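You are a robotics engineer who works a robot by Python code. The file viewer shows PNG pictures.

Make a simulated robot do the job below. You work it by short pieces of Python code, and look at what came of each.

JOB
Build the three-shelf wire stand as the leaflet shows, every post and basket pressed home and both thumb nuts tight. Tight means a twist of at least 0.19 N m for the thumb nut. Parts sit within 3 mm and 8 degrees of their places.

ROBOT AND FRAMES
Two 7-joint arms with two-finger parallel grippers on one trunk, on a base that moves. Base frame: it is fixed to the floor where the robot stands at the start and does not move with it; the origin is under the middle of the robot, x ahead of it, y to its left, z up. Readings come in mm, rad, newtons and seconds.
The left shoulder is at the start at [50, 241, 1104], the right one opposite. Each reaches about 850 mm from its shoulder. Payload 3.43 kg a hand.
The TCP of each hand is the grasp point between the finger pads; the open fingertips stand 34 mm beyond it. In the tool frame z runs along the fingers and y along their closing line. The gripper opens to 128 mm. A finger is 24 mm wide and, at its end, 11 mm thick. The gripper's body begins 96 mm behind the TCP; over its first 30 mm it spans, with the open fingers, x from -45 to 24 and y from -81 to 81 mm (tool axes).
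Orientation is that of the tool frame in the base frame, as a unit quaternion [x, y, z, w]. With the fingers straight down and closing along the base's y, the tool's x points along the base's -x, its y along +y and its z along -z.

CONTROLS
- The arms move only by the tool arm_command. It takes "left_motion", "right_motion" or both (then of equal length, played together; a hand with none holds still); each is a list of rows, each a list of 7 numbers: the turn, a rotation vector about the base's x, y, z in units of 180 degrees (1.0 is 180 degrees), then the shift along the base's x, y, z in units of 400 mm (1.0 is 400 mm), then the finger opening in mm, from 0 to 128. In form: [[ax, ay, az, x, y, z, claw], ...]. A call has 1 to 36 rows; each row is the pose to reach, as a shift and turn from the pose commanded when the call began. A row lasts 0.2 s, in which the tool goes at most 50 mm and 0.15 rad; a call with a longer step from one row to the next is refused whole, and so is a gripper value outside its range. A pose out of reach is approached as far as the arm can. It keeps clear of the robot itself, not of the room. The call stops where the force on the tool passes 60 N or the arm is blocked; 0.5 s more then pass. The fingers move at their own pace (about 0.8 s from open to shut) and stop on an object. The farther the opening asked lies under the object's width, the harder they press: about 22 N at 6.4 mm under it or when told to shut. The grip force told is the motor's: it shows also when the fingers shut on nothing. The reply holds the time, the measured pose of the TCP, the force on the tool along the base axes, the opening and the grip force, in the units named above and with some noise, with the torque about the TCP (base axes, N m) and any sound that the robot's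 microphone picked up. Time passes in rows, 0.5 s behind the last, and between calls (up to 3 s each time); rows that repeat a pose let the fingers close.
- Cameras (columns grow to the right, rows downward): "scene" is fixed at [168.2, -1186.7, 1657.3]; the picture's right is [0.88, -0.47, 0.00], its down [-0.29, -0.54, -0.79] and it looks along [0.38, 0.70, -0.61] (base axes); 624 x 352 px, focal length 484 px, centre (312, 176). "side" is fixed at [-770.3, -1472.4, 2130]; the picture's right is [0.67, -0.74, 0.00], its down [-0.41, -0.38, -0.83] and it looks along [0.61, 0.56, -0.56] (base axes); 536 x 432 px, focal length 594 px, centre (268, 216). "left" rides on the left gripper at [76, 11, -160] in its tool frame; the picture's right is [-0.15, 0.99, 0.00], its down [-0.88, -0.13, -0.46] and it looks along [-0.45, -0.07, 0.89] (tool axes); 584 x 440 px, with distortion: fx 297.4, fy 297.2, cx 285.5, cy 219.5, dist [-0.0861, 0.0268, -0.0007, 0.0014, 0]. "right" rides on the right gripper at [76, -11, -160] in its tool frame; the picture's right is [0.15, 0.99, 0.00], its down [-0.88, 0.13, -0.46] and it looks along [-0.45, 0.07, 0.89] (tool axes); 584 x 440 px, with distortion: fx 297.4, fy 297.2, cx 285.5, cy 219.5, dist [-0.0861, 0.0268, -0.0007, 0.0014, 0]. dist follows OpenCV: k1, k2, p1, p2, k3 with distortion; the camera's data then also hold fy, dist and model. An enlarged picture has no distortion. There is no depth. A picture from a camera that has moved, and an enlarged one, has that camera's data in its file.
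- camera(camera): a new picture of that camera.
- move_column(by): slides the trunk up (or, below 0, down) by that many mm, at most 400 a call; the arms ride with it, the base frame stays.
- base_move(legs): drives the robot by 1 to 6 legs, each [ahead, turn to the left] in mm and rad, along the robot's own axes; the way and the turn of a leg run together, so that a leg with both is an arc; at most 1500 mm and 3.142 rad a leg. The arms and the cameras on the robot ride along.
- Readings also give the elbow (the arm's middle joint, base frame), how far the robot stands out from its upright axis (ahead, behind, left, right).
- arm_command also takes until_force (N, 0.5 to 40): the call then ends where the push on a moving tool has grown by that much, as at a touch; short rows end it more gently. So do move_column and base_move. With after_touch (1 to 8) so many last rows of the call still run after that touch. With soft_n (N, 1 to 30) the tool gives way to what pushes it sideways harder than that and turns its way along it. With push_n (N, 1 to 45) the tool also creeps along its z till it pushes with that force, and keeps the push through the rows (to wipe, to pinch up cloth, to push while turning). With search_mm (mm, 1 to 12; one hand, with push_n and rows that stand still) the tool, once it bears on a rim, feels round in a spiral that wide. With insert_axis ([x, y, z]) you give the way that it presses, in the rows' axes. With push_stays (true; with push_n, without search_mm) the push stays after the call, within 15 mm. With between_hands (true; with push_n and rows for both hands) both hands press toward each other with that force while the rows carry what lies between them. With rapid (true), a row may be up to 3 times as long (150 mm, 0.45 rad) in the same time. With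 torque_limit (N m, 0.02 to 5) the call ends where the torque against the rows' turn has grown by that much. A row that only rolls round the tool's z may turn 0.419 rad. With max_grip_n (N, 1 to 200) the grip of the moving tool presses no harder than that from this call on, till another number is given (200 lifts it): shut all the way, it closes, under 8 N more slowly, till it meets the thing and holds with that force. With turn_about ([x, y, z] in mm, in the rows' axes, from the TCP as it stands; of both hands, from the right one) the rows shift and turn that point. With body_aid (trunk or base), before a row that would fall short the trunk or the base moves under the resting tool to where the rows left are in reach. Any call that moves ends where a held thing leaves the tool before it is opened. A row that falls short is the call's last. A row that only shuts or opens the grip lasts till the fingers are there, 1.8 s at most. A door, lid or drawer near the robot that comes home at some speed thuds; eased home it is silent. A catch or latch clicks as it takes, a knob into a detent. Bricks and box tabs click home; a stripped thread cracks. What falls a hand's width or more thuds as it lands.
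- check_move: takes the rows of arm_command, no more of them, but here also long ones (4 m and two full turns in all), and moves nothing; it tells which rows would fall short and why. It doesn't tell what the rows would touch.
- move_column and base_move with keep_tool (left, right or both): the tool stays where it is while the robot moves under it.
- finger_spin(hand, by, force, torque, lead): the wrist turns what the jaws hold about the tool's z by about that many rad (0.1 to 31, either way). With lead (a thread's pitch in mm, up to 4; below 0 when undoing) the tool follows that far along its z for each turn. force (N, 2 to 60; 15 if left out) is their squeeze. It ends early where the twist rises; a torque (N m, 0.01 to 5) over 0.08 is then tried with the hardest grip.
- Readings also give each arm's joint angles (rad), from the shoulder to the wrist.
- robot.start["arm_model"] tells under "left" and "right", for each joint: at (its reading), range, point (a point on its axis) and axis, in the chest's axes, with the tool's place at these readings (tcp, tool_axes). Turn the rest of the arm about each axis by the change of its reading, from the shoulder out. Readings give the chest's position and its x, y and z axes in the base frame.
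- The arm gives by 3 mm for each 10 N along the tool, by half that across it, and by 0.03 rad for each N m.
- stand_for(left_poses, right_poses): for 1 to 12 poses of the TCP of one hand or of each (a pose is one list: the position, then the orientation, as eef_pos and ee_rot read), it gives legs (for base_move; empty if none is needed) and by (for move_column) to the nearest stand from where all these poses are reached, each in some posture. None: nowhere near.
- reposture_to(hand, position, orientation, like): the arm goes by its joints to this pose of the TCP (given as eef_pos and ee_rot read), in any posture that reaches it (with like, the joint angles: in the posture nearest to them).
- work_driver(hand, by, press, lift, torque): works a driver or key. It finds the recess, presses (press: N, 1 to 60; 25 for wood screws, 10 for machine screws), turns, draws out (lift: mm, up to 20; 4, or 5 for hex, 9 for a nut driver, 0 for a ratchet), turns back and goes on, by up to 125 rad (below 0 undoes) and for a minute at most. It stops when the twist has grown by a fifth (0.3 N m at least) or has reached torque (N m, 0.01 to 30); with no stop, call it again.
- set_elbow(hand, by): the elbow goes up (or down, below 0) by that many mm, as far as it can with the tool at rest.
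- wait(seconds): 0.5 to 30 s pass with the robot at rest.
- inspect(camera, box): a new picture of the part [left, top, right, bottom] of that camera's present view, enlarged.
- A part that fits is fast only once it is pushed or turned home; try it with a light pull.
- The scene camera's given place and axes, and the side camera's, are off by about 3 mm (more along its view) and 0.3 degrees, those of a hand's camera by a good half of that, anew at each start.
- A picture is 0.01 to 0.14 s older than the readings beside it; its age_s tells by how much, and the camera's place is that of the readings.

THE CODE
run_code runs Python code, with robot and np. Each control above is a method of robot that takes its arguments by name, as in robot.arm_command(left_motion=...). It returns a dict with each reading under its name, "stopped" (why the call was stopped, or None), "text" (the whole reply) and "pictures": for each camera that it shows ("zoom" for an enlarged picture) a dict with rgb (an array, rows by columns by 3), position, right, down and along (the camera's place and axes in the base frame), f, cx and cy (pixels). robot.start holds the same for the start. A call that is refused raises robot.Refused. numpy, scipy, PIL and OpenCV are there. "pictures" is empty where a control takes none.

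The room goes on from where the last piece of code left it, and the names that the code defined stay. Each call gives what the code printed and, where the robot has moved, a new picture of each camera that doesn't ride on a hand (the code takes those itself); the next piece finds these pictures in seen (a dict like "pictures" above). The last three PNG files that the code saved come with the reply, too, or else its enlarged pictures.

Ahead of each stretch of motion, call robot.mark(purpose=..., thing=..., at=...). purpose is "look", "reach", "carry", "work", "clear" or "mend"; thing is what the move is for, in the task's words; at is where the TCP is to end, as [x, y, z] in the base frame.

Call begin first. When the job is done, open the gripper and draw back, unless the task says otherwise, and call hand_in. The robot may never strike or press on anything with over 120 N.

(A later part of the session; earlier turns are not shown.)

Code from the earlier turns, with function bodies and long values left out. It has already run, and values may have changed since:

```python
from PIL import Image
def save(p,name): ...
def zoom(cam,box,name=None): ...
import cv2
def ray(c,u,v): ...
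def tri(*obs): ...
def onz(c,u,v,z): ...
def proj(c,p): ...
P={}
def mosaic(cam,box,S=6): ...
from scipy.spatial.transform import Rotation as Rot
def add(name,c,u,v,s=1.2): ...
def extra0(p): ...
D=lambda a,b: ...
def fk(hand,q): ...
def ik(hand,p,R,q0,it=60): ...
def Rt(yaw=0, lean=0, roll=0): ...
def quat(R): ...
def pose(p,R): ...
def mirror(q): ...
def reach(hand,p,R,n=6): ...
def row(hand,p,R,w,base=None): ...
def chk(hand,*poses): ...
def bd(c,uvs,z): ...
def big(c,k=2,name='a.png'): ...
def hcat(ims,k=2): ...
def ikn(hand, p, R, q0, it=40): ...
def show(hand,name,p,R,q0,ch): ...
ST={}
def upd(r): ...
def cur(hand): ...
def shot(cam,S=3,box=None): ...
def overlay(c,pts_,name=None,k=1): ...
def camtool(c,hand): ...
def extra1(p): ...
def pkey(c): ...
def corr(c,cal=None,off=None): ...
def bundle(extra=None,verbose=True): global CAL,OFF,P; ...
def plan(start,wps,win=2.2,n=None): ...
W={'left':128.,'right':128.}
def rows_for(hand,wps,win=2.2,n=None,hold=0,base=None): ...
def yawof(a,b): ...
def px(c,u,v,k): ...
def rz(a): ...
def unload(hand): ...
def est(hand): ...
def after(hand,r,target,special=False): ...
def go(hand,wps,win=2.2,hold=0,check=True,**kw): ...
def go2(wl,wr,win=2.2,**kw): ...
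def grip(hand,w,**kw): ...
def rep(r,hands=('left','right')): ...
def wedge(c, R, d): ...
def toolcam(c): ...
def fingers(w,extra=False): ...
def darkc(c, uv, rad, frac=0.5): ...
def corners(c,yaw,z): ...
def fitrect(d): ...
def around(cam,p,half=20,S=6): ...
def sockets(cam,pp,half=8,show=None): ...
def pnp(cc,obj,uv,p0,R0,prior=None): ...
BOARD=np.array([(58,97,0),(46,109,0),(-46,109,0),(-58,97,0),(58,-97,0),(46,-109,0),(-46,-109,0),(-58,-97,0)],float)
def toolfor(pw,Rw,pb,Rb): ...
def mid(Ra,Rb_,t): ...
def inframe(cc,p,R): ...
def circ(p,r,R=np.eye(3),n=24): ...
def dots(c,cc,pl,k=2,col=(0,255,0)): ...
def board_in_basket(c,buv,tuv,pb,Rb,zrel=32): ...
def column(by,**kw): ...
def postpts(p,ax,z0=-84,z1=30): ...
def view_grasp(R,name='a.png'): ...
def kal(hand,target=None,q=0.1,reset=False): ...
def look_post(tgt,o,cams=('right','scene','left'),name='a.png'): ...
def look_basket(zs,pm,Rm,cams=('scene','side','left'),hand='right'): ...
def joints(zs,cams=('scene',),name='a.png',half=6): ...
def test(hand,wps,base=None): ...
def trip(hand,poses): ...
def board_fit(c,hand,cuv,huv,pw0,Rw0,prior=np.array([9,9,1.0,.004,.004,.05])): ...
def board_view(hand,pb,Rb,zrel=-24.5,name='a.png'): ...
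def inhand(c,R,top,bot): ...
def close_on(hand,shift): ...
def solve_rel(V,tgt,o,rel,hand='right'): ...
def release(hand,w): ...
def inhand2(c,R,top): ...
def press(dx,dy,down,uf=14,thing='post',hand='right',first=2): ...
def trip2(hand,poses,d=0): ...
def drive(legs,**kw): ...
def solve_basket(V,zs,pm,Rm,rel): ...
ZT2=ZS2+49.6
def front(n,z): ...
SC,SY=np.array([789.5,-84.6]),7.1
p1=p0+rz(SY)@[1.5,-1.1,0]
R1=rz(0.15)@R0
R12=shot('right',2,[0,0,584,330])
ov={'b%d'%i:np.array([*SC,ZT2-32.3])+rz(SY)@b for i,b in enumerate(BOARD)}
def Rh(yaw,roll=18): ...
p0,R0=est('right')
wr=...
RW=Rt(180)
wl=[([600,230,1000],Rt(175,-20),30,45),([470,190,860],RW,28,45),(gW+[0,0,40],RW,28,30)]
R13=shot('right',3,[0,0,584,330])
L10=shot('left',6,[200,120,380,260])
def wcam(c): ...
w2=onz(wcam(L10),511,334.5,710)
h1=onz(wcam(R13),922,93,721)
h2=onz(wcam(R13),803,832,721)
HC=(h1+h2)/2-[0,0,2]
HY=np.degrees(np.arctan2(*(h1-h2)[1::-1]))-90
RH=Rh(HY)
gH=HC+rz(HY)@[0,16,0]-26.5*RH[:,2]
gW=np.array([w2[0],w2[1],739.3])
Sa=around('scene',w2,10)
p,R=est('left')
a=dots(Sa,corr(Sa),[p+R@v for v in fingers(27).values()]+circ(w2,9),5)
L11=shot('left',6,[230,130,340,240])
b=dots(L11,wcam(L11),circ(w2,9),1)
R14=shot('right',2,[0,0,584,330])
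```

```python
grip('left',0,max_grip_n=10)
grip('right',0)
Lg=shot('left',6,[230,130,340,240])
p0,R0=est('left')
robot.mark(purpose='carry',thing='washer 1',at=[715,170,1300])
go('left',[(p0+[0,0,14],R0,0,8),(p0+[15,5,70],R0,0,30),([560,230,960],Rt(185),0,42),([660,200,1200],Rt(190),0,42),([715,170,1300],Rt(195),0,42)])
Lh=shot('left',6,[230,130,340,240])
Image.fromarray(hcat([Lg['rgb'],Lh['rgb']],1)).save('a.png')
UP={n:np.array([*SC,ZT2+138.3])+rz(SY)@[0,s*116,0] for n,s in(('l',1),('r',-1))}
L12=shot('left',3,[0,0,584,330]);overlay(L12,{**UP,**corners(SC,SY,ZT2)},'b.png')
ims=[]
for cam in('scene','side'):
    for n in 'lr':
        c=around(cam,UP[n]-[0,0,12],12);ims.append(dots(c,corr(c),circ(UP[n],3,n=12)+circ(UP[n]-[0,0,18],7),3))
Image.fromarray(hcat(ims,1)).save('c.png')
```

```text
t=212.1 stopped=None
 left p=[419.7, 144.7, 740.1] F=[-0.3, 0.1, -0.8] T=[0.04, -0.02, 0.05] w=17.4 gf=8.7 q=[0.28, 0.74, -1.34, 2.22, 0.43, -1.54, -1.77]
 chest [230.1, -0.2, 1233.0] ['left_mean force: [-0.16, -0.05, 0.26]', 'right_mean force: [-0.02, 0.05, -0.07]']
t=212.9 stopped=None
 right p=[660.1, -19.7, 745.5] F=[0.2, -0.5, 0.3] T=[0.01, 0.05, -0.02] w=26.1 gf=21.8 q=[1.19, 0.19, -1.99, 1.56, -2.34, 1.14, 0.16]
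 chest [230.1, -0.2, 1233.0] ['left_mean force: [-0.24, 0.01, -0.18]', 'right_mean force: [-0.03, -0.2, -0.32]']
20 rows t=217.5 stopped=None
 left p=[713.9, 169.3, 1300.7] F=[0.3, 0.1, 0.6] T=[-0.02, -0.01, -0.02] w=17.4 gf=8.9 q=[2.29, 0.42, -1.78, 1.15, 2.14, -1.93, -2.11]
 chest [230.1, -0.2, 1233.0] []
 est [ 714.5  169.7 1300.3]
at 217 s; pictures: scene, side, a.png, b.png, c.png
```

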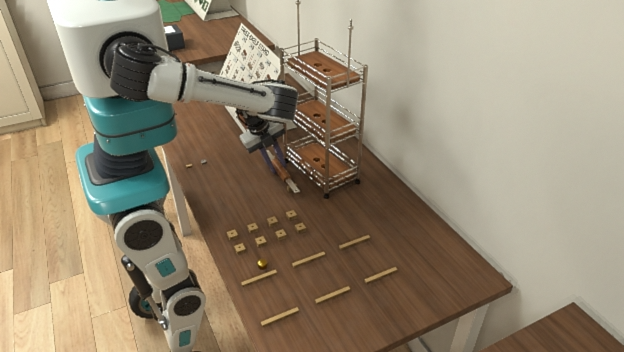

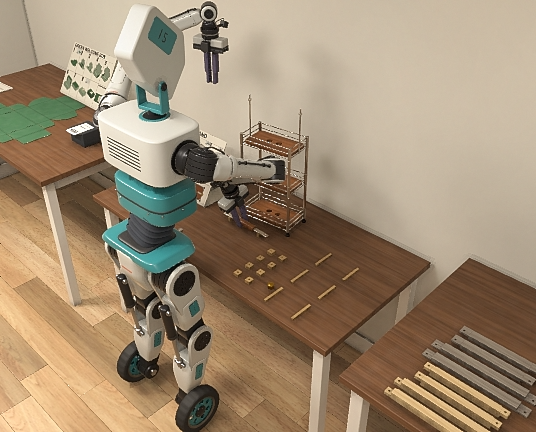

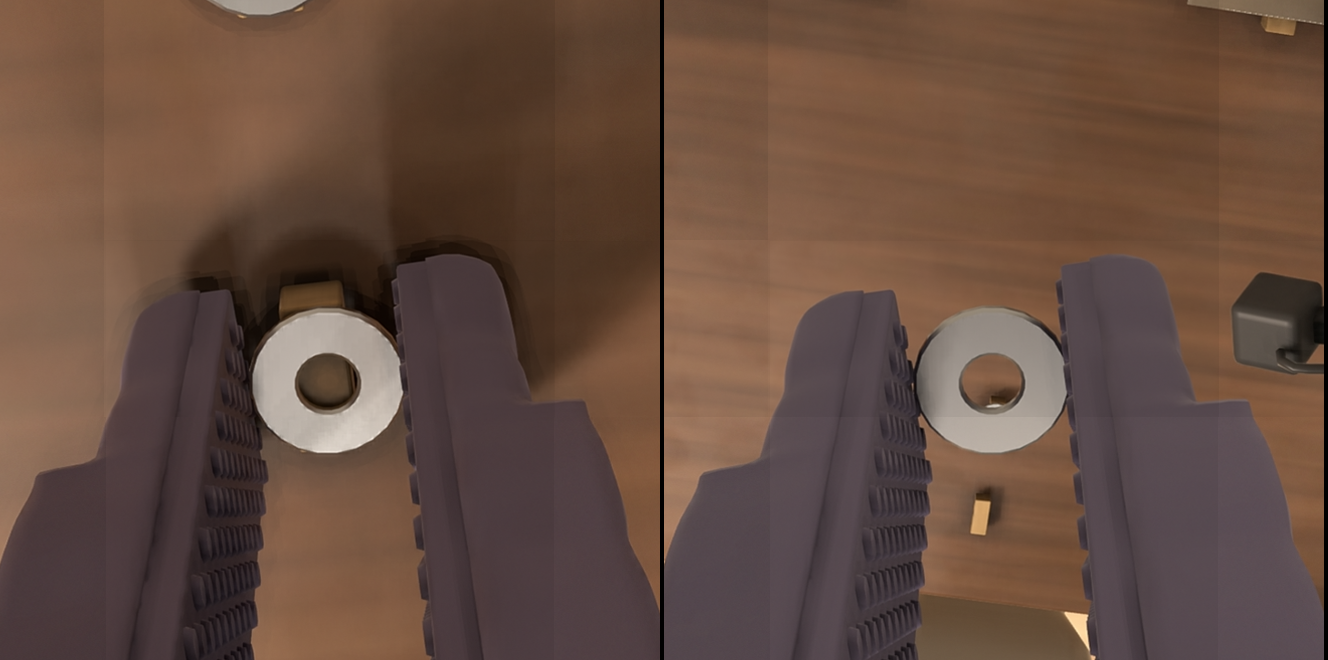

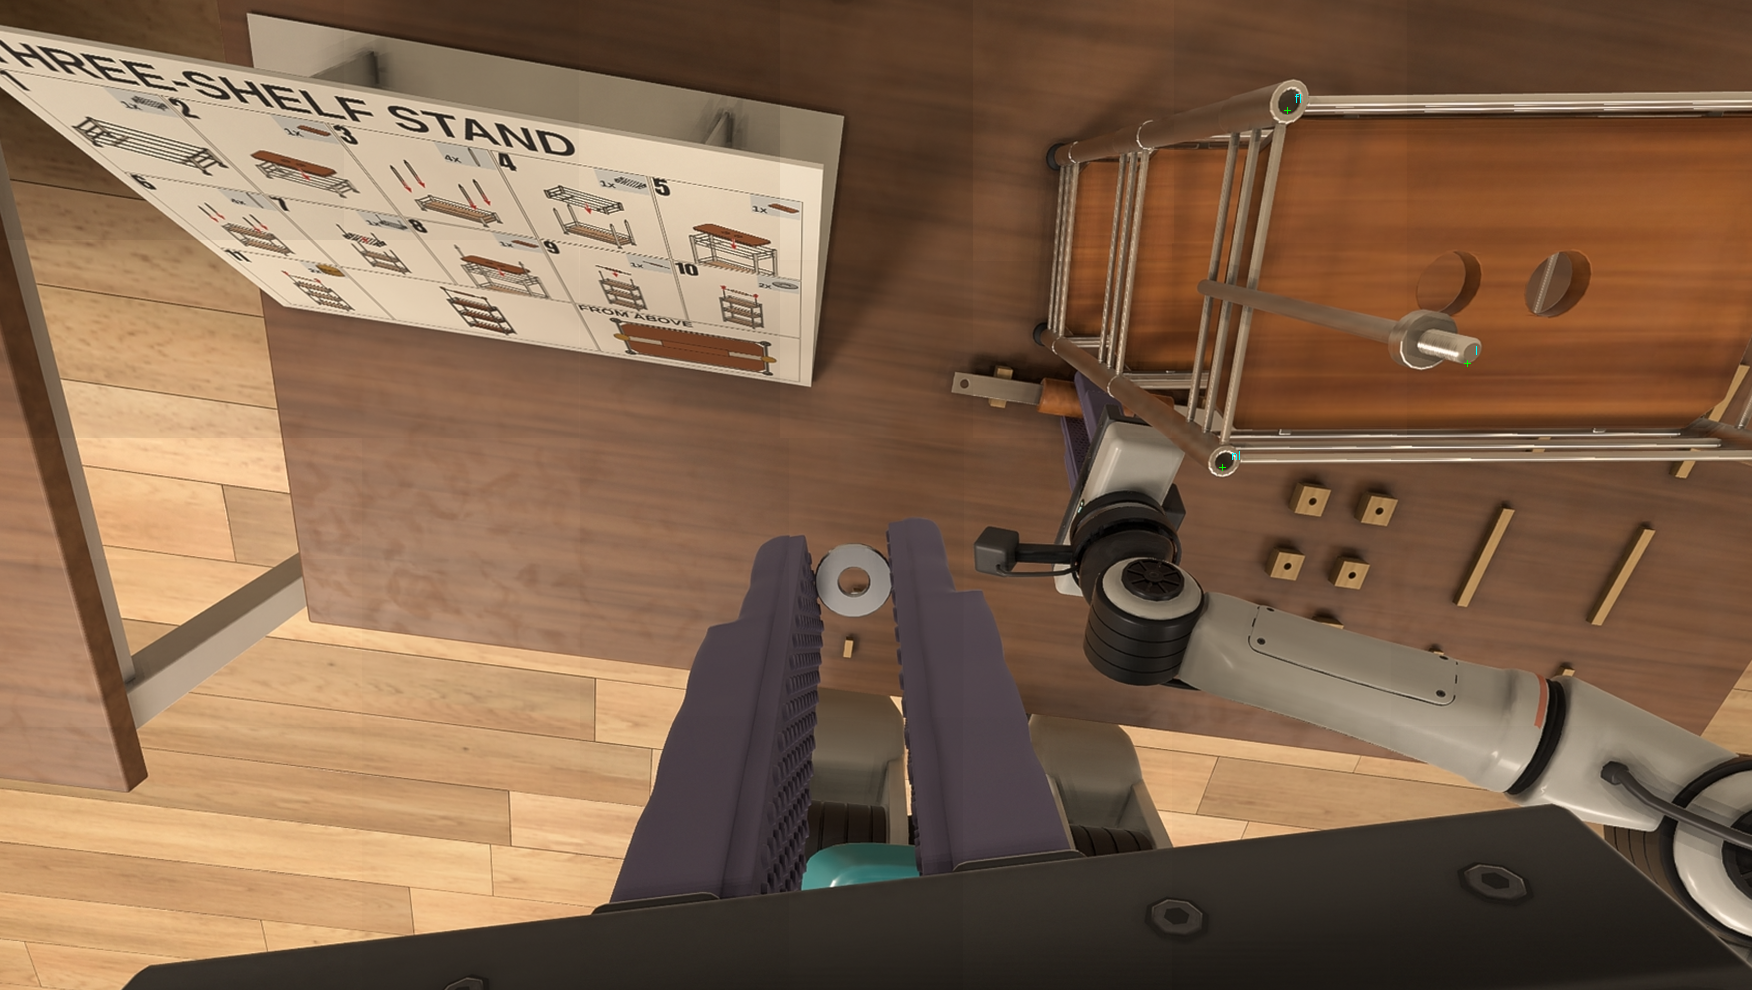

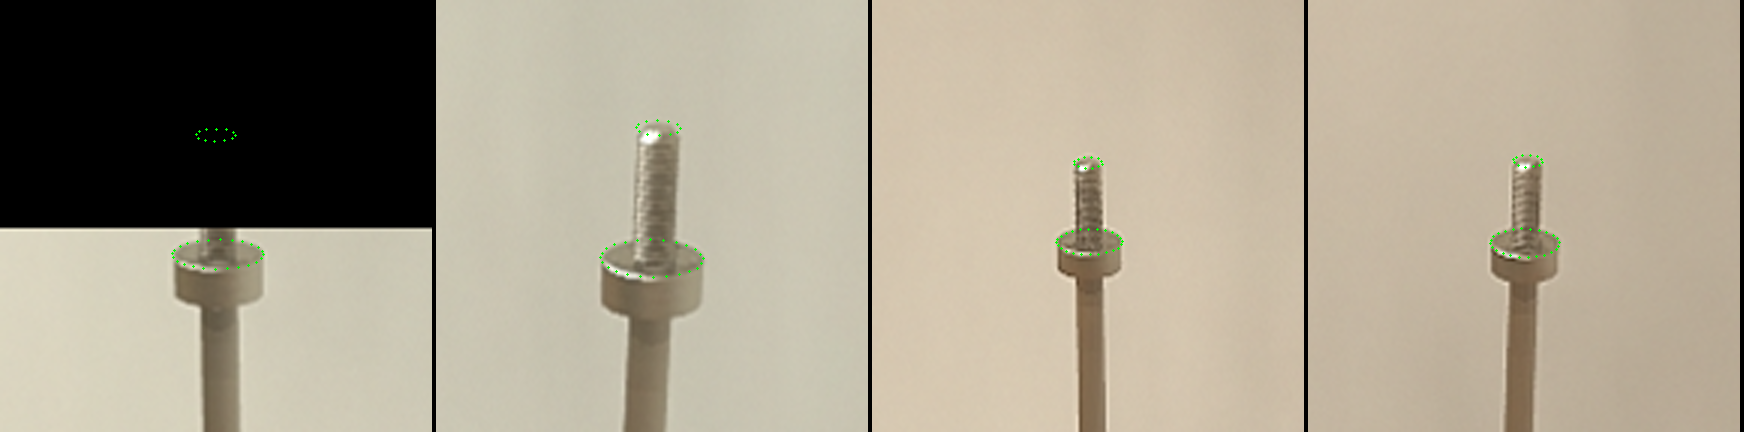

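```python
R15=shot('right',4,[260,0,370,60]);cw=wcam(R15);uv=darkc(R15,proj(cw,h1),32);h1b=onz(cw,*uv,721)
d=sockets('scene',{'h2':h2});print(h1b,d,h1,h2)
pg,Rg=est('right')
HCb=(h1b+d['h2'])/2;HYb=np.degrees(np.arctan2(*(h1b-d['h2'])[1::-1]))-90;print(HCb,HYb,np.linalg.norm(h1b-d['h2']))
ph=Rg.T@(HCb-pg);Rhh=Rg.T@rz(HYb)   # centre of the bar's top face in the tool frame
ZU=ZT2+138.3;ZC=ZU-18
pt,Rp=toolfor([*SC,ZU+4+4],rz(SY),ph,Rhh);print(pt)
robot.mark(purpose='carry',thing='handle',at=list(pt-[0,0,22]))
go('right',[(pg+[-3,0,18],Rg,0,10),(pg+[-30,-5,90],Rg,0,35),([640,-60,1150],mid(Rg,Rp,0.6),0,42),([690,-75,pt[2]+22],Rp,0,42),(pt+[0,0,20],Rp,0,32),(pt,Rp,0,10)])
def look_handle(name='a.png'):
    p,R=est('right');ims=[];out={}
    for cam,n in(('right','l'),('left','l'),('scene','r'),('side','l'),('side','r')):
        hp=p+R@(ph+Rhh@[0,116 if n=='l' else -116,0])
        c=around(cam,UP[n]+[0,0,-2],{'right':26,'left':30}.get(cam,11));k=390/c['rgb'].shape[0];out[cam,n]=c
        Rw=R@Rhh;e=np.array([0,1 if n=='l' else -1,0])
        pl=circ(UP[n]-[0,0,18],7)+[UP[n]]+circ(hp,3.5,n=16)+[hp+Rw@(e*9.5+[s*8,0,z]) for s in(-1,1) for z in(0,-4)]
        im=dots(c,corr(c),pl,k);cv2.putText(im,cam+' '+n,(5,20),0,0.6,(0,255,255),1);ims.append(im[:390,:390])
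    Image.fromarray(hcat(ims,1)).save(name);print('pred',p+R@ph-[*SC,ZU],np.round(np.degrees(Rot.from_matrix(R@Rhh@rz(-SY)).as_rotvec()),2).tolist());return out
V=look_handle()
```

```text
[671.1  78.7 721. ] {'h2': array([ 665. , -152.9,  721. ])} [672.   79.6 721. ] [ 665.  -152.2  721. ]
[668.1 -37.1 721. ] -1.5107266116724816 231.73064273747912
[ 779.2  -68.7 1272.1]
23 rows t=222.4 stopped=None
 right p=[781.6, -69.3, 1270.9] F=[-0.1, 0.7, -1.5] T=[0.0, 0.01, 0.01] w=26.3 gf=22.2 q=[2.07, 0.26, -1.48, 1.18, -1.43, 1.74, -0.74]
 chest [230.3, -0.2, 1232.8] []
 est [ 780.4  -69.  1271.5]
pred [ 1.1 -0.3  7.4] [-0.05, 0.11, 0.07]
at 222 s; pictures: scene, side, a.png
```

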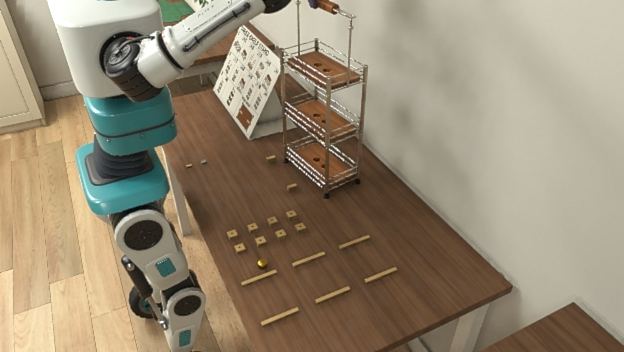

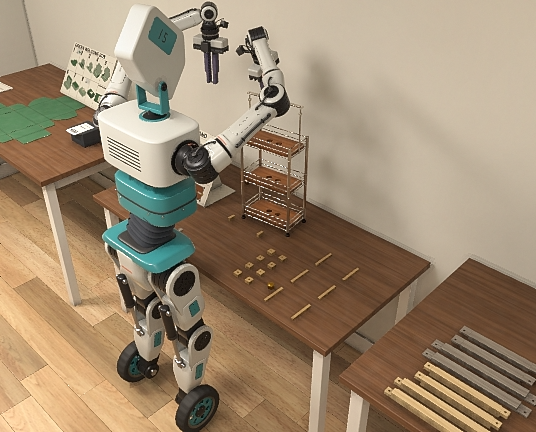

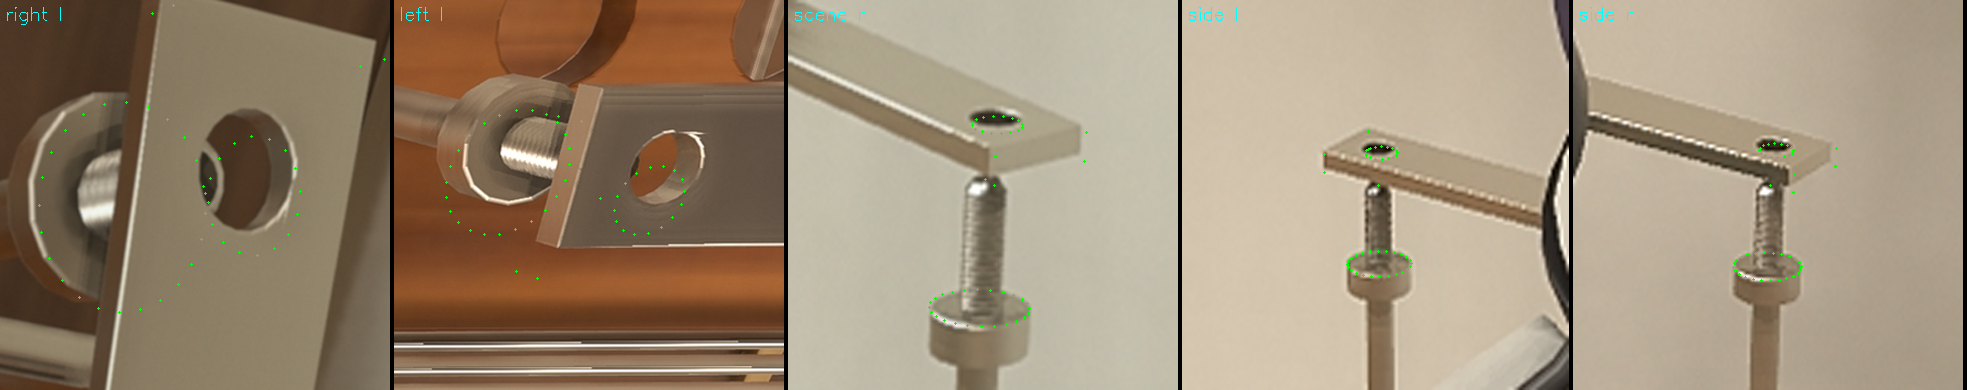

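```python
def solve_handle(V,rel):
    A=[];b=[];c0=np.array([*SC,ZU+8])
    for (cam,n),dv in rel.items():
        c=V[cam,n];cc=corr(c);k=390/c['rgb'].shape[0];q=UP[n]+[0,0,8]
        J=np.array([(proj(cc,q+e)-proj(cc,q))*k for e in np.eye(3)]).T
        G=np.hstack([np.eye(3),np.array([np.cross(e,q-c0) for e in (rz(SY)[:,0],np.array([0,0,1.]))]).T*np.pi/180])
        w={'right':0.5,'left':0.5}.get(cam,1)
        A.append(J@G*w);b+=[w*v for v in dv]
    A=np.vstack(A);b=np.array(b);x=np.linalg.lstsq(A,b,rcond=None)[0]
    p,R=est('right');off=p+R@ph-[*SC,ZU]+x[:3];rot=np.degrees(Rot.from_matrix(R@Rhh@rz(-SY)).as_rotvec())[[0,2]]+x[3:]
    print('off',off,'roll,yaw',np.round(rot,2).tolist(),'res',A@x-b);return off,rot
off,rot=solve_handle(V,{('right','l'):(10,-17),('left','l'):(0,-3),('scene','r'):(-1,-11),('side','l'):(-3,-5),('side','r'):(-2,-8)})
```

```text
off [1.4 0.7 8.5] roll,yaw [-0.12, 0.13] res [ 0.6  0.7 -1.2  0.9  0.2 -0.4  0.3 -0.4 -0.2  0.6]
at 222 s; pictures: none, as the robot has not moved
```

```python
p0,R0=est('right');p1=p0+[-off[0],-off[1],0];R1=rz(-rot[1])@R0
go('right',[(p1-[0,0,1.5],R1,0,2),(p1-[0,0,25],R1,0,3.5)],win=1,until_force=5)
V=look_handle()
```

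```text
9 rows t=224.4 stopped=None
 right p=[779.0, -68.9, 1249.3] F=[0.4, -0.7, 3.1] T=[-0.02, -0.08, -0.01] w=26.5 gf=21.5 q=[2.04, 0.29, -1.49, 1.26, -1.45, 1.7, -0.7]
 chest [229.8, -0.2, 1232.9] []
 est [ 779.   -69.3 1247.3]
pred [ -0.3  -0.7 -16.9] [-0.09, 0.13, 0.02]
at 224 s; pictures: scene, side, a.png
```

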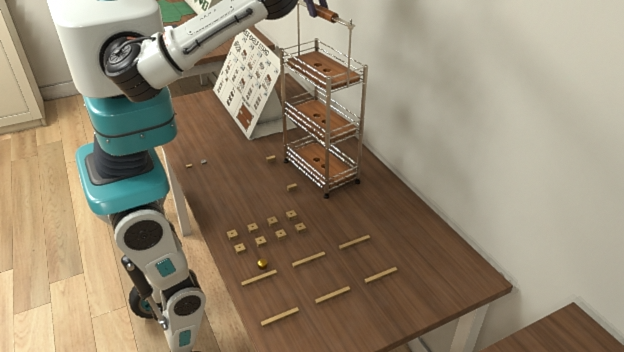

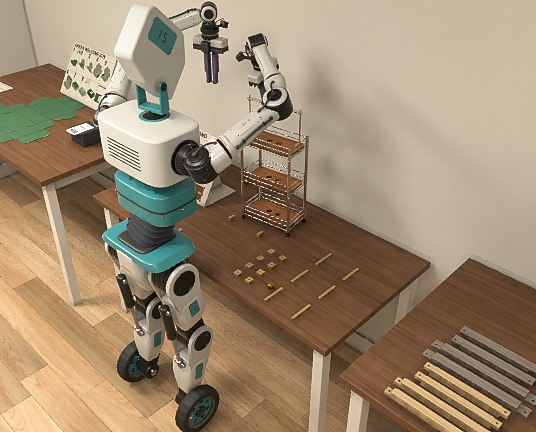

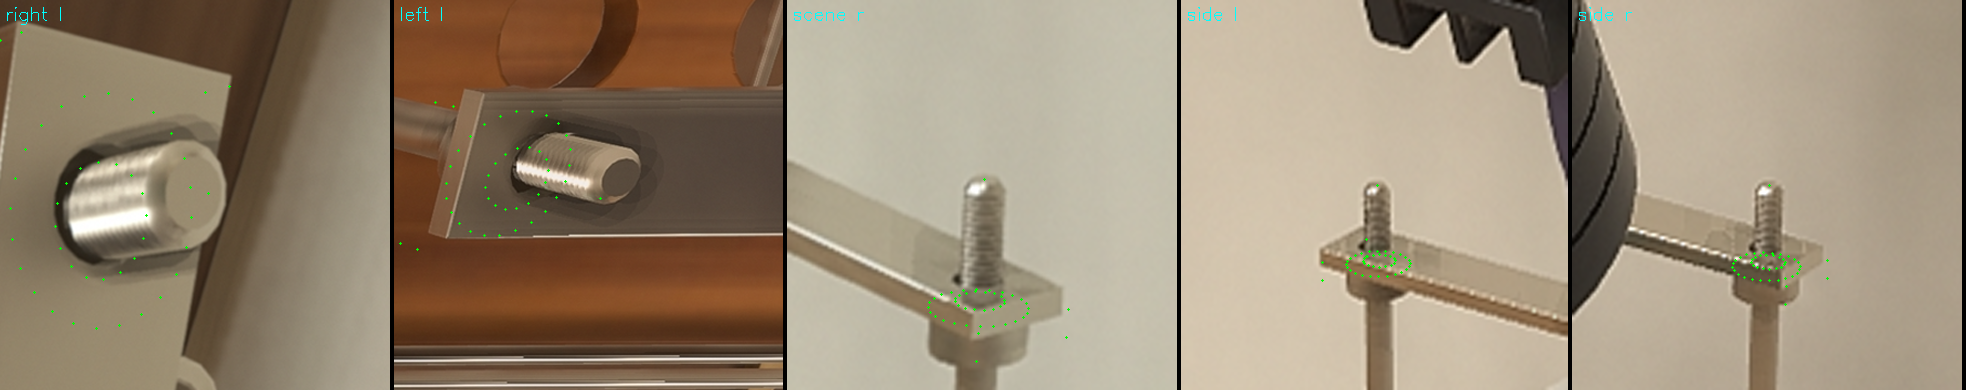

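```python
import inspect as _insp
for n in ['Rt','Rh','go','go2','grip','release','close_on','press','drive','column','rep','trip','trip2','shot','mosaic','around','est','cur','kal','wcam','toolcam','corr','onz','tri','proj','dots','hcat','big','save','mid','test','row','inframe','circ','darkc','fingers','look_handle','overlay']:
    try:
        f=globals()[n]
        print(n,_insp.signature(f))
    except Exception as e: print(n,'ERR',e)
print(est('left'),est('right'))
print(cur('left'),cur('right'))
print(W,ST.keys() if hasattr(ST,'keys') else ST)
a=robot.camera(camera='scene');b=robot.camera(camera='side');c=robot.camera(camera='right');d=robot.camera(camera='left')
from PIL import Image
def rgbof(r,n): return r['pictures'][n]['rgb']
im=np.zeros((440*2,624+584,3),np.uint8)
im[:352,:624]=rgbof(a,'scene');im[440:440+432,:536]=rgbof(b,'side');im[:440,624:]=rgbof(c,'right');im[440:,624:]=rgbof(d,'left')
Image.fromarray(im).save('all.png')
print(a['text'])
```

```text
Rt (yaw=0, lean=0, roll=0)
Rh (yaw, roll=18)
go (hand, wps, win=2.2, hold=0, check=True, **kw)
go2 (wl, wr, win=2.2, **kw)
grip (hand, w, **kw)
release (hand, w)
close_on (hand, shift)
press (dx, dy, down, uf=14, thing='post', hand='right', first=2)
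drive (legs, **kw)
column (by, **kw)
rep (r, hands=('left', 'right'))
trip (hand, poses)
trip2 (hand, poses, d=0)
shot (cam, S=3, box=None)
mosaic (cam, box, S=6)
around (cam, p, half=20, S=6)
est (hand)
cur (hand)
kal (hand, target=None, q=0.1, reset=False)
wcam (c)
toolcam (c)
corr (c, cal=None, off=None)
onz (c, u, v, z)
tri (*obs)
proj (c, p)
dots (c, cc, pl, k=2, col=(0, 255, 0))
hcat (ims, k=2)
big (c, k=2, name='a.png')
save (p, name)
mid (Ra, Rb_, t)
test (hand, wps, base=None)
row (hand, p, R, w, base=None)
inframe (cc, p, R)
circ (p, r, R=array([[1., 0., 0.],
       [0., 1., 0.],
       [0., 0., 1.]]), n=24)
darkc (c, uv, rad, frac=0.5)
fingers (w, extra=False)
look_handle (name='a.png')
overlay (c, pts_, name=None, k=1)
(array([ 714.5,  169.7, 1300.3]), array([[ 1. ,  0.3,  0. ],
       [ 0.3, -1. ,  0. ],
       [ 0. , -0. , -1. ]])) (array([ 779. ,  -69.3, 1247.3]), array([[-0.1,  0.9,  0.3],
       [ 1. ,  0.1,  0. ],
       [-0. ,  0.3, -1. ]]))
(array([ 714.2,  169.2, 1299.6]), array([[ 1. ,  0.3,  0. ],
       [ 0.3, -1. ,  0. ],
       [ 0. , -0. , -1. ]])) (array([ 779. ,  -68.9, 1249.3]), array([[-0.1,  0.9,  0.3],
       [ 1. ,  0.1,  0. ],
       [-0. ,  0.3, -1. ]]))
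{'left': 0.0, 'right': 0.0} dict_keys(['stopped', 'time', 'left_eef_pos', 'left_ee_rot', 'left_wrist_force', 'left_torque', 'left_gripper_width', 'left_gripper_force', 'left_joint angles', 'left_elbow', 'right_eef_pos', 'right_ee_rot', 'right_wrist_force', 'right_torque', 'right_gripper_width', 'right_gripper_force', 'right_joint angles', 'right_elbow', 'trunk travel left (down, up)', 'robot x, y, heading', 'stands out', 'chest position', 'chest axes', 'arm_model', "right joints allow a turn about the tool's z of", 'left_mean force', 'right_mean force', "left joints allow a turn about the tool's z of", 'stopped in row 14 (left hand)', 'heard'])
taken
at 224 s; pictures: all.png
```

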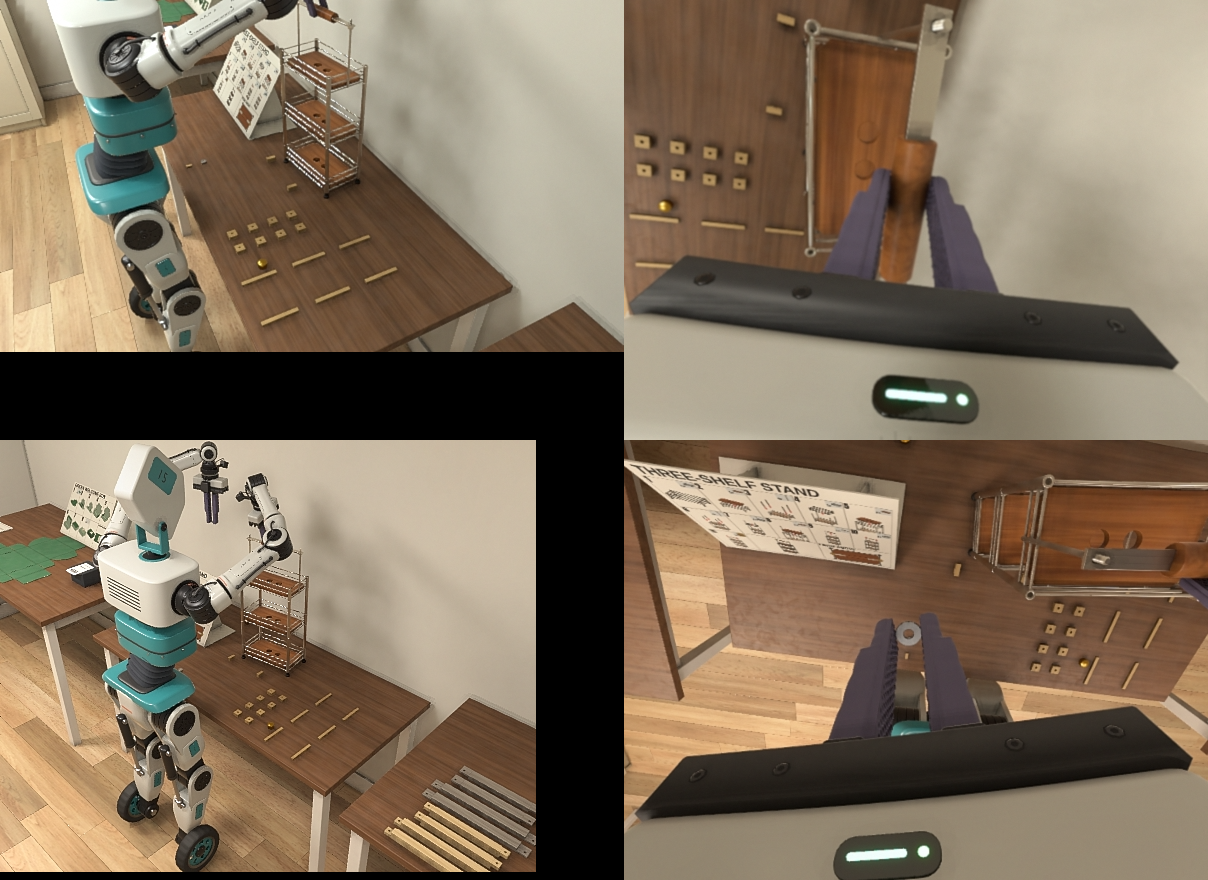

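```python
c1=around('scene',np.array([803.8,-199.7,1228]),half=14,S=6)
c2=around('side',np.array([803.8,-199.7,1228]),half=14,S=6)
c3=shot('right',6,[280,0,350,70])
c4=shot('left',6,[440,85,520,155])
ims=[c1['rgb'],c2['rgb'],c3['rgb'],c4['rgb']]
h=max(i.shape[0] for i in ims)
o=[]
import cv2
for i in ims:
    o.append(cv2.resize(i,(int(i.shape[1]*450/i.shape[0]),450),interpolation=cv2.INTER_CUBIC))
Image.fromarray(np.hstack(o)).save('a.png')
print(P['w'],UP,ZC,ZU)
print(ST['right_joint angles'],ST['left_joint angles'],ST['chest position'],ST['trunk travel left (down, up)'])
```

```text
[468.4 143.6 709.9] {'l': array([ 775.2,   30.5, 1240.1]), 'r': array([ 803.8, -199.7, 1240.1])} 1222.1 1240.1
[2.039, 0.295, -1.492, 1.262, -1.445, 1.702, -0.703] [2.304, 0.415, -1.796, 1.15, 2.15, -1.918, -2.119] [229.8, -0.2, 1232.9] [-404.0, -3.0]
at 224 s; pictures: a.png
```

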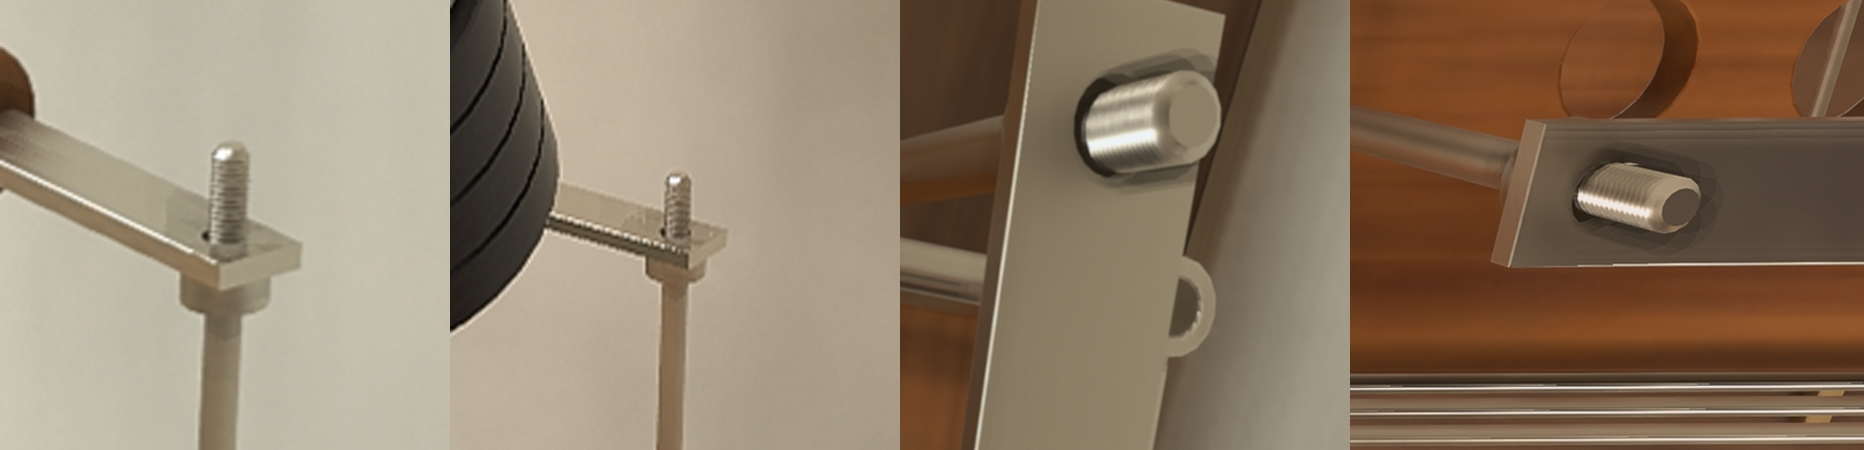

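```python
p0,R0=est('right')
zt=R0[:,2]
Rw=Rt(0)
pw=np.array([468.4,143.6,739.5])
wps=[(p0-zt*62,R0,38,25),
     (np.array([655,-85,1300.]),mid(R0,Rw,0.15),34,45),
     (np.array([585,-80,1150.]),mid(R0,Rw,0.45),30,48),
     (np.array([540,-20,960.]),mid(R0,Rw,0.8),27,48),
     (np.array([480,115,830.]),Rw,27,45),
     (pw+[0,0,32],Rw,27,25)]
print(trip('right',[(w[0],w[1]) for w in wps]))
```

```text
right FS: row 6 (row 6: the arm would meet the robot's body; short by 21.0 mm and 0.0 rad; another posture of the arm reaches the last pose;
at 224 s; pictures: scene, side
```

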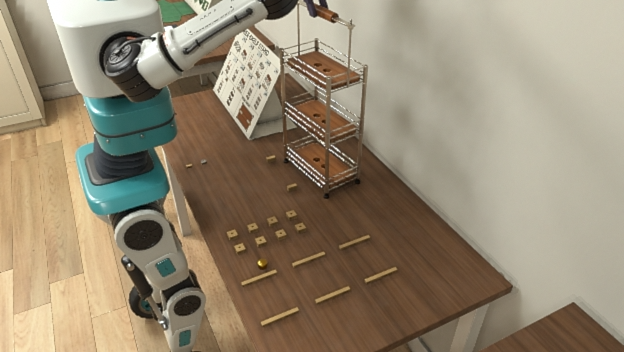

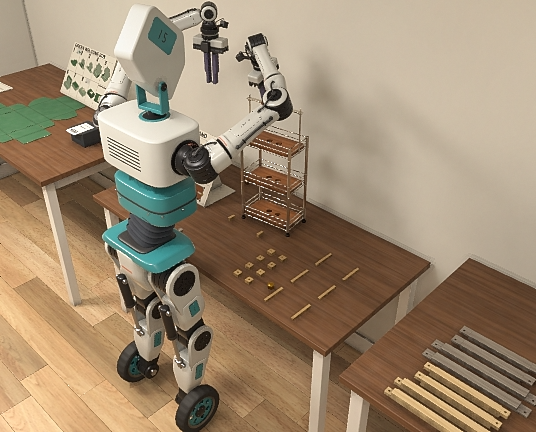

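```python
def path(yaw,vias,Rw=None):
    Rw=Rt(yaw) if Rw is None else Rw
    L=[(p0-zt*62,R0)]
    for p,t in vias: L.append((np.array(p,float),mid(R0,Rw,t)))
    L+= [(pw+[0,0,32],Rw),(pw,Rw)]
    return L
for yaw in [0,-10,10,-20,20]:
  for vias in [ [((655,-85,1300),.15),((600,-100,950),1),((500,100,850),1)],
              [((655,-85,1300),.15),((600,-100,1150),.5),((600,-100,950),1),((500,100,850),1)],
              [((655,-85,1300),.15),((600,-60,1150),.5),((570,30,950),1),((500,130,830),1)]]:
    print(yaw,vias[1],end=' ');trip('right',path(yaw,vias))
```

```text
0 ((600, -100, 950), 1) 0 ((600, -100, 1150), 0.5) 0 ((600, -60, 1150), 0.5) -10 ((600, -100, 950), 1) -10 ((600, -100, 1150), 0.5) -10 ((600, -60, 1150), 0.5) 10 ((600, -100, 950), 1) 10 ((600, -100, 1150), 0.5) 10 ((600, -60, 1150), 0.5) -20 ((600, -100, 950), 1) -20 ((600, -100, 1150), 0.5) -20 ((600, -60, 1150), 0.5) 20 ((600, -100, 950), 1) 20 ((600, -100, 1150), 0.5) 20 ((600, -60, 1150), 0.5)
at 224 s; pictures: scene, side
```

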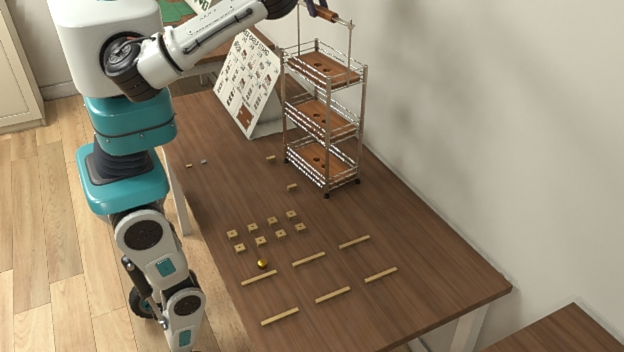

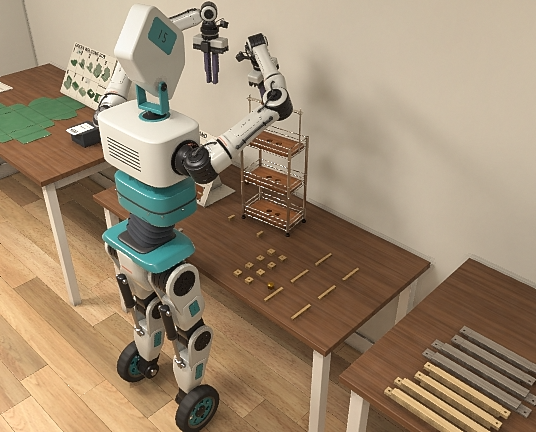

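```python
for yaw in [0,-10,10,-20,20]:
  for vias in [ [((655,-85,1300),.15),((600,-100,950),1),((500,100,850),1)],
              [((655,-85,1300),.15),((600,-100,1150),.5),((600,-100,950),1),((500,100,850),1)],
              [((655,-85,1300),.15),((600,-60,1150),.5),((570,30,950),1),((500,130,830),1)]]:
    print(yaw,vias[1],trip('right',path(yaw,vias)))
```

```text
0 ((600, -100, 950), 1) right FS: row 5 (row 5: the arm would meet the robot's body; short by 9.0 mm and 0.0 rad; another posture of the arm reaches the last pose; 
0 ((600, -100, 1150), 0.5) every row is in reach
0 ((600, -60, 1150), 0.5) right FS: row 6 (row 6: the arm would meet the robot's body; short by 21.0 mm and 0.0 rad; another posture of the arm reaches the last pose;
-10 ((600, -100, 950), 1) right FS: row 5 (row 5: the arm would meet the robot's body; short by 11.0 mm and 0.0 rad; another posture of the arm reaches the last pose;
-10 ((600, -100, 1150), 0.5) right FS: row 6 (row 6: the arm would meet the robot's body; short by 10.0 mm and 0.0 rad; another posture of the arm reaches the last pose;
-10 ((600, -60, 1150), 0.5) right FS: row 6 (row 6: the arm would meet the robot's body; short by 23.0 mm and 0.0 rad; another posture of the arm reaches the last pose;
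10 ((600, -100, 950), 1) right FS: row 5 (row 5: the arm would meet the robot's body; short by 8.0 mm and 0.0 rad; another posture of the arm reaches the last pose; 
10 ((600, -100, 1150), 0.5) every row is in reach
10 ((600, -60, 1150), 0.5) right FS: row 7 (row 7: the arm would meet the robot's body; short by 31.0 mm and 0.0 rad; another posture of the arm reaches the last pose;
-20 ((600, -100, 950), 1) right FS: row 5 (row 5: the arm would meet the robot's body; short by 12.0 mm and 0.0 rad; another posture of the arm reaches the last pose;
-20 ((600, -100, 1150), 0.5) right FS: row 6 (row 6: the arm would meet the robot's body; short by 12.0 mm and 0.0 rad; another posture of the arm reaches the last pose;
-20 ((600, -60, 1150), 0.5) right FS: row 6 (row 6: the arm would meet the robot's body; short by 11.0 mm and 0.0 rad; another posture of the arm reaches the last pose;
20 ((600, -100, 950), 1) right FS: row 5 (row 5: the arm would meet the robot's body; short by 9.0 mm and 0.0 rad; another posture of the arm reaches the last pose; 
20 ((600, -100, 1150), 0.5) every row is in reach
20 ((600, -60, 1150), 0.5) right FS: row 6 (row 6: the arm would meet the robot's body; short by 23.0 mm and 0.0 rad; another posture of the arm reaches the last pose;
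at 224 s; pictures: scene, side
```

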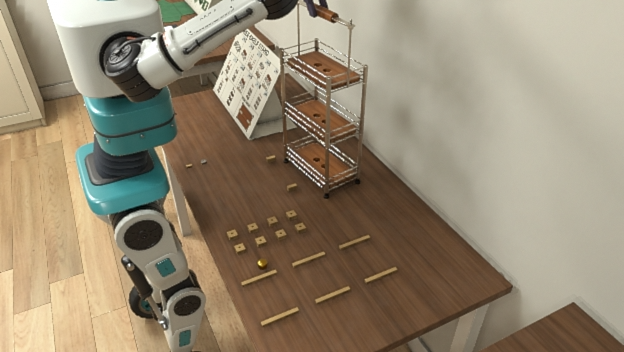

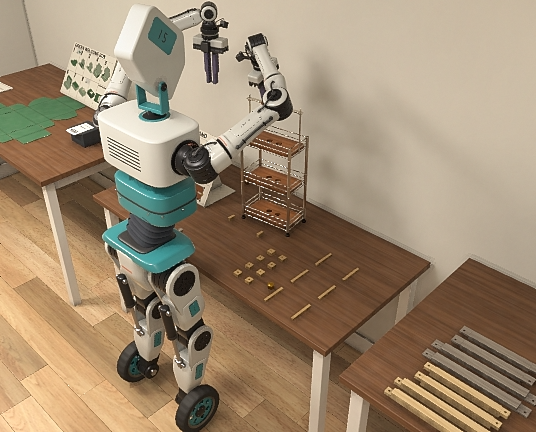

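```python
def wpsfor(yaw,v2,v3,v4,last=True):
    Rw=Rt(yaw)
    w=[(p0-zt*62,R0,38,28),
     (np.array([655,-88,1298.]),mid(R0,Rw,0.15),34,48),
     (np.array(v2,float),mid(R0,Rw,0.5),30,49),
     (np.array(v3,float),Rw,27,49),
     (np.array(v4,float),Rw,27,49),
     (pw+[0,0,32],Rw,27,30)]
    if last: w.append((pw+[-3,3,-2],Rw,27,49))
    return w
for yaw in [0,10]:
  for v2,v3,v4 in [((600,-100,1150),(600,-100,950),(500,100,850)),((600,-100,1150),(590,-80,950),(495,110,830)),((600,-120,1150),(580,-100,900),(490,110,810)),((600,-100,1150),(600,-60,950),(520,100,840))]:
    w=wpsfor(yaw,v2,v3,v4)
    rows=rows_for('right',w) if False else None
    print(yaw,v2,v3,v4,end=' ')
    try: test('right',w)
    except Exception as e: print('ERR',e)
```

```text
0 (600, -100, 1150) (600, -100, 950) (500, 100, 850) 25 every row is in reach
0 (600, -100, 1150) (590, -80, 950) (495, 110, 830) 25 every row is in reach
0 (600, -120, 1150) (580, -100, 900) (490, 110, 810) 24 every row is in reach
0 (600, -100, 1150) (600, -60, 950) (520, 100, 840) 25 every row is in reach
10 (600, -100, 1150) (600, -100, 950) (500, 100, 850) 26 every row is in reach
10 (600, -100, 1150) (590, -80, 950) (495, 110, 830) 26 every row is in reach
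10 (600, -120, 1150) (580, -100, 900) (490, 110, 810) 25 every row is in reach
10 (600, -100, 1150) (600, -60, 950) (520, 100, 840) 26 every row is in reach
at 224 s; pictures: scene, side
```

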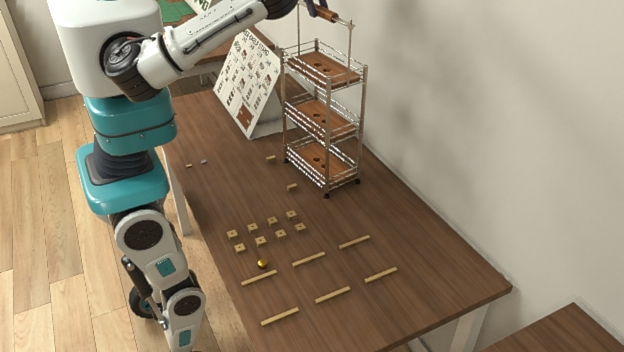

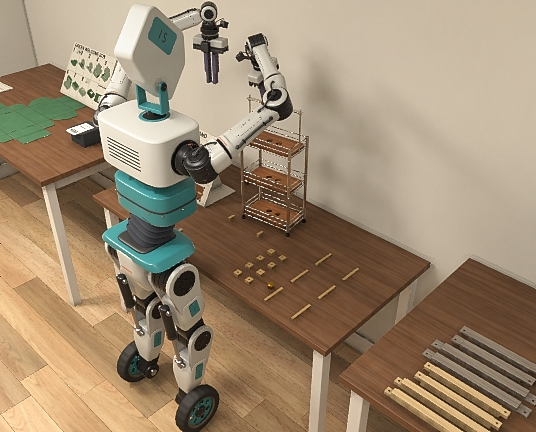

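```python
robot.mark(purpose='clear',thing='handle',at=(p0-zt*62).tolist())
release('right',38)
robot.mark(purpose='reach',thing='washer',at=pw.tolist())
w=wpsfor(0,(600,-100,1150),(590,-75,950),(495,112,830),last=False)
r=go('right',w)
c=shot('right',3)
big(c,1,'a.png')
cc=wcam(c)
print(proj(cc,np.array([468.4,143.6,710])))
```

```text
t=226.3 stopped=None
 right p=[778.0, -68.3, 1254.2] F=[-0.1, 0.5, 0.3] T=[0.0, -0.02, 0.01] w=38.0 gf=0.1 q=[2.05, 0.29, -1.49, 1.25, -1.44, 1.71, -0.71]
 chest [230.0, -0.1, 1232.8] ['left_mean force: [-0.03, 0.02, -0.02]', 'right_mean force: [-0.02, -0.01, 0.3]']
24 rows t=232.7 stopped=None
 right p=[467.9, 143.5, 770.6] F=[-0.4, -0.6, 0.6] T=[-0.01, 0.02, 0.0] w=27.2 gf=0.0 q=[0.93, -0.23, -1.79, 1.45, -2.18, 1.45, -1.35]
 chest [230.1, -0.2, 1232.6] []
 est [468.1 143.5 770.9]
[854.7 527.8]
at 233 s; pictures: scene, side, a.png
```

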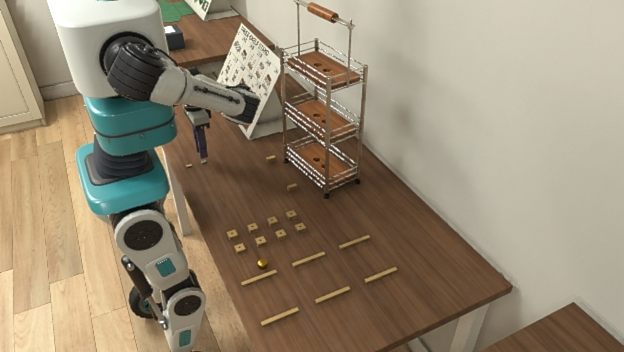

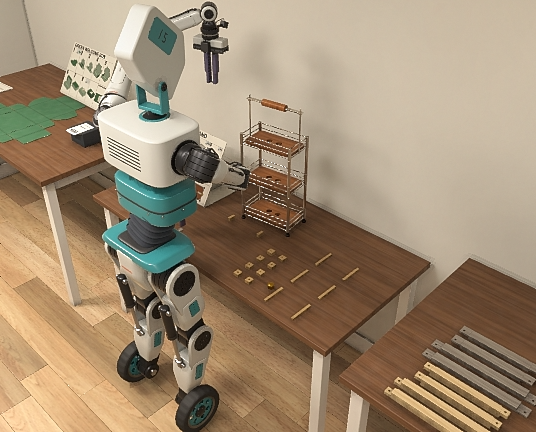

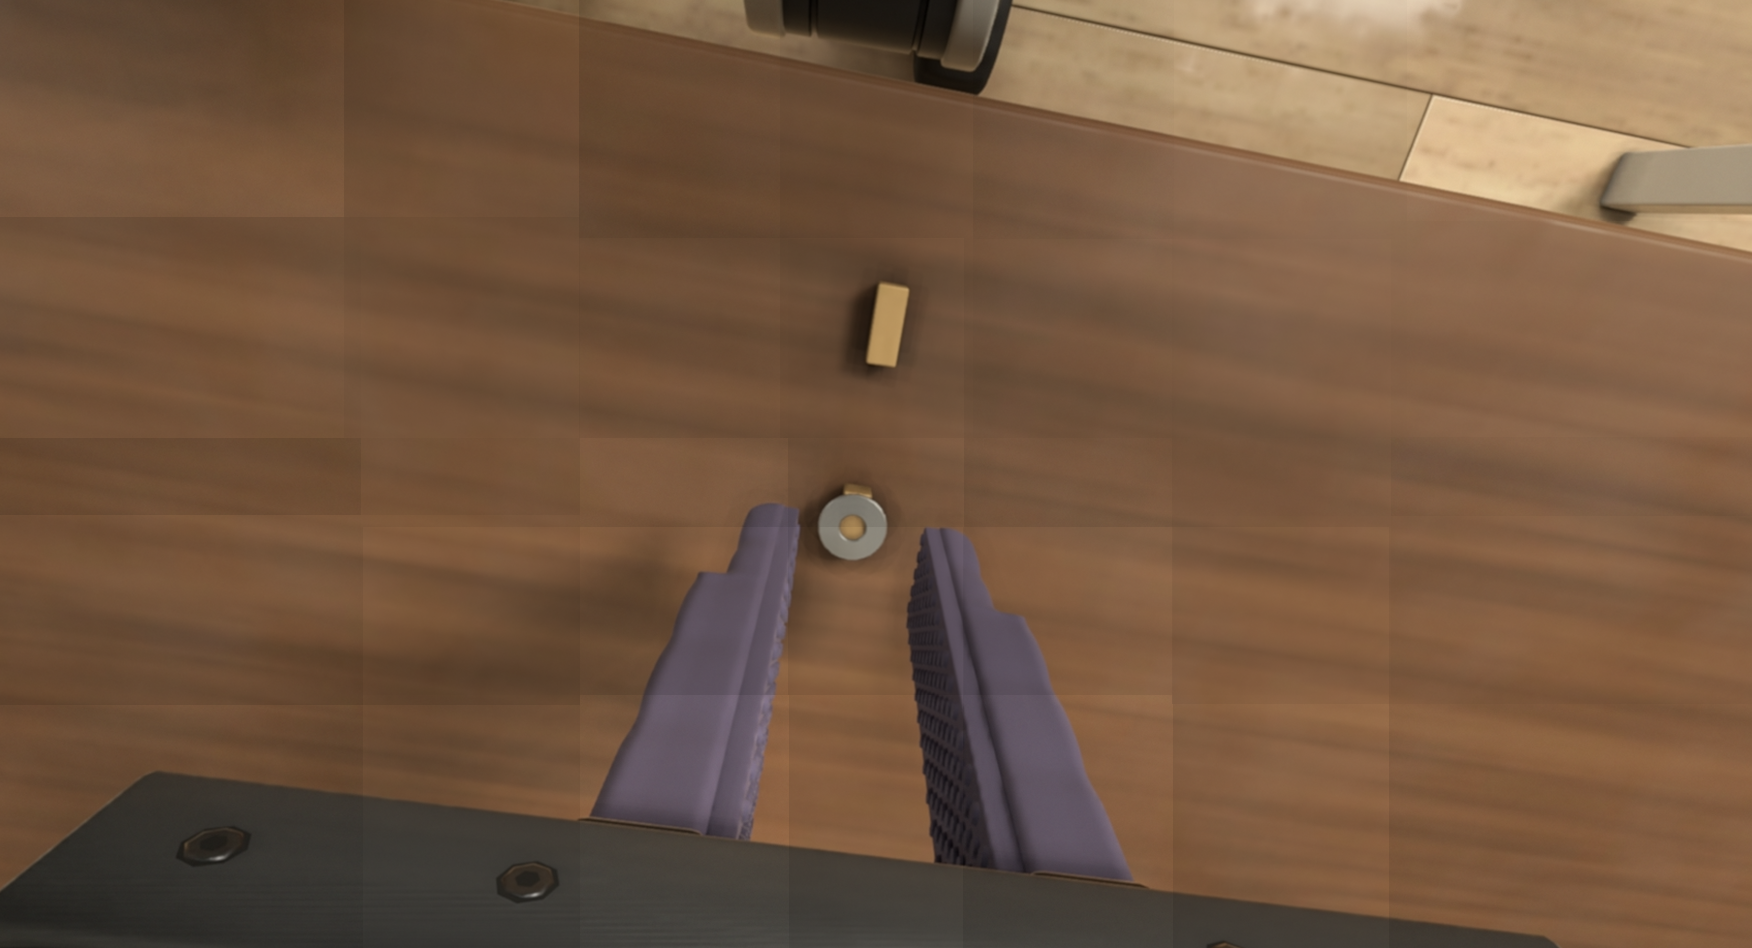

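```python
pw2=onz(cc,852.5,527.5,710);print(pw2)
tgt=np.array([pw2[0],pw2[1],739.5])
robot.mark(purpose='reach',thing='washer',at=tgt.tolist())
r=go('right',[(tgt,Rt(0),27,14)])
c=shot('right',6,[235,140,345,250]);cc=wcam(c)
print(proj(cc,pw2))
big(c,1,'a.png')
```

```text
[468.4 143.  710. ]
5 rows t=233.9 stopped=None
 right p=[468.5, 144.5, 738.0] F=[-0.6, -0.3, -0.1] T=[-0.01, 0.0, -0.02] w=27.2 gf=0.1 q=[0.83, -0.23, -1.78, 1.36, -2.27, 1.43, -1.41]
 chest [230.1, -0.2, 1233.0] []
 est [468.5 143.7 738.8]
[294.6 301.7]
at 234 s; pictures: scene, side, a.png
```

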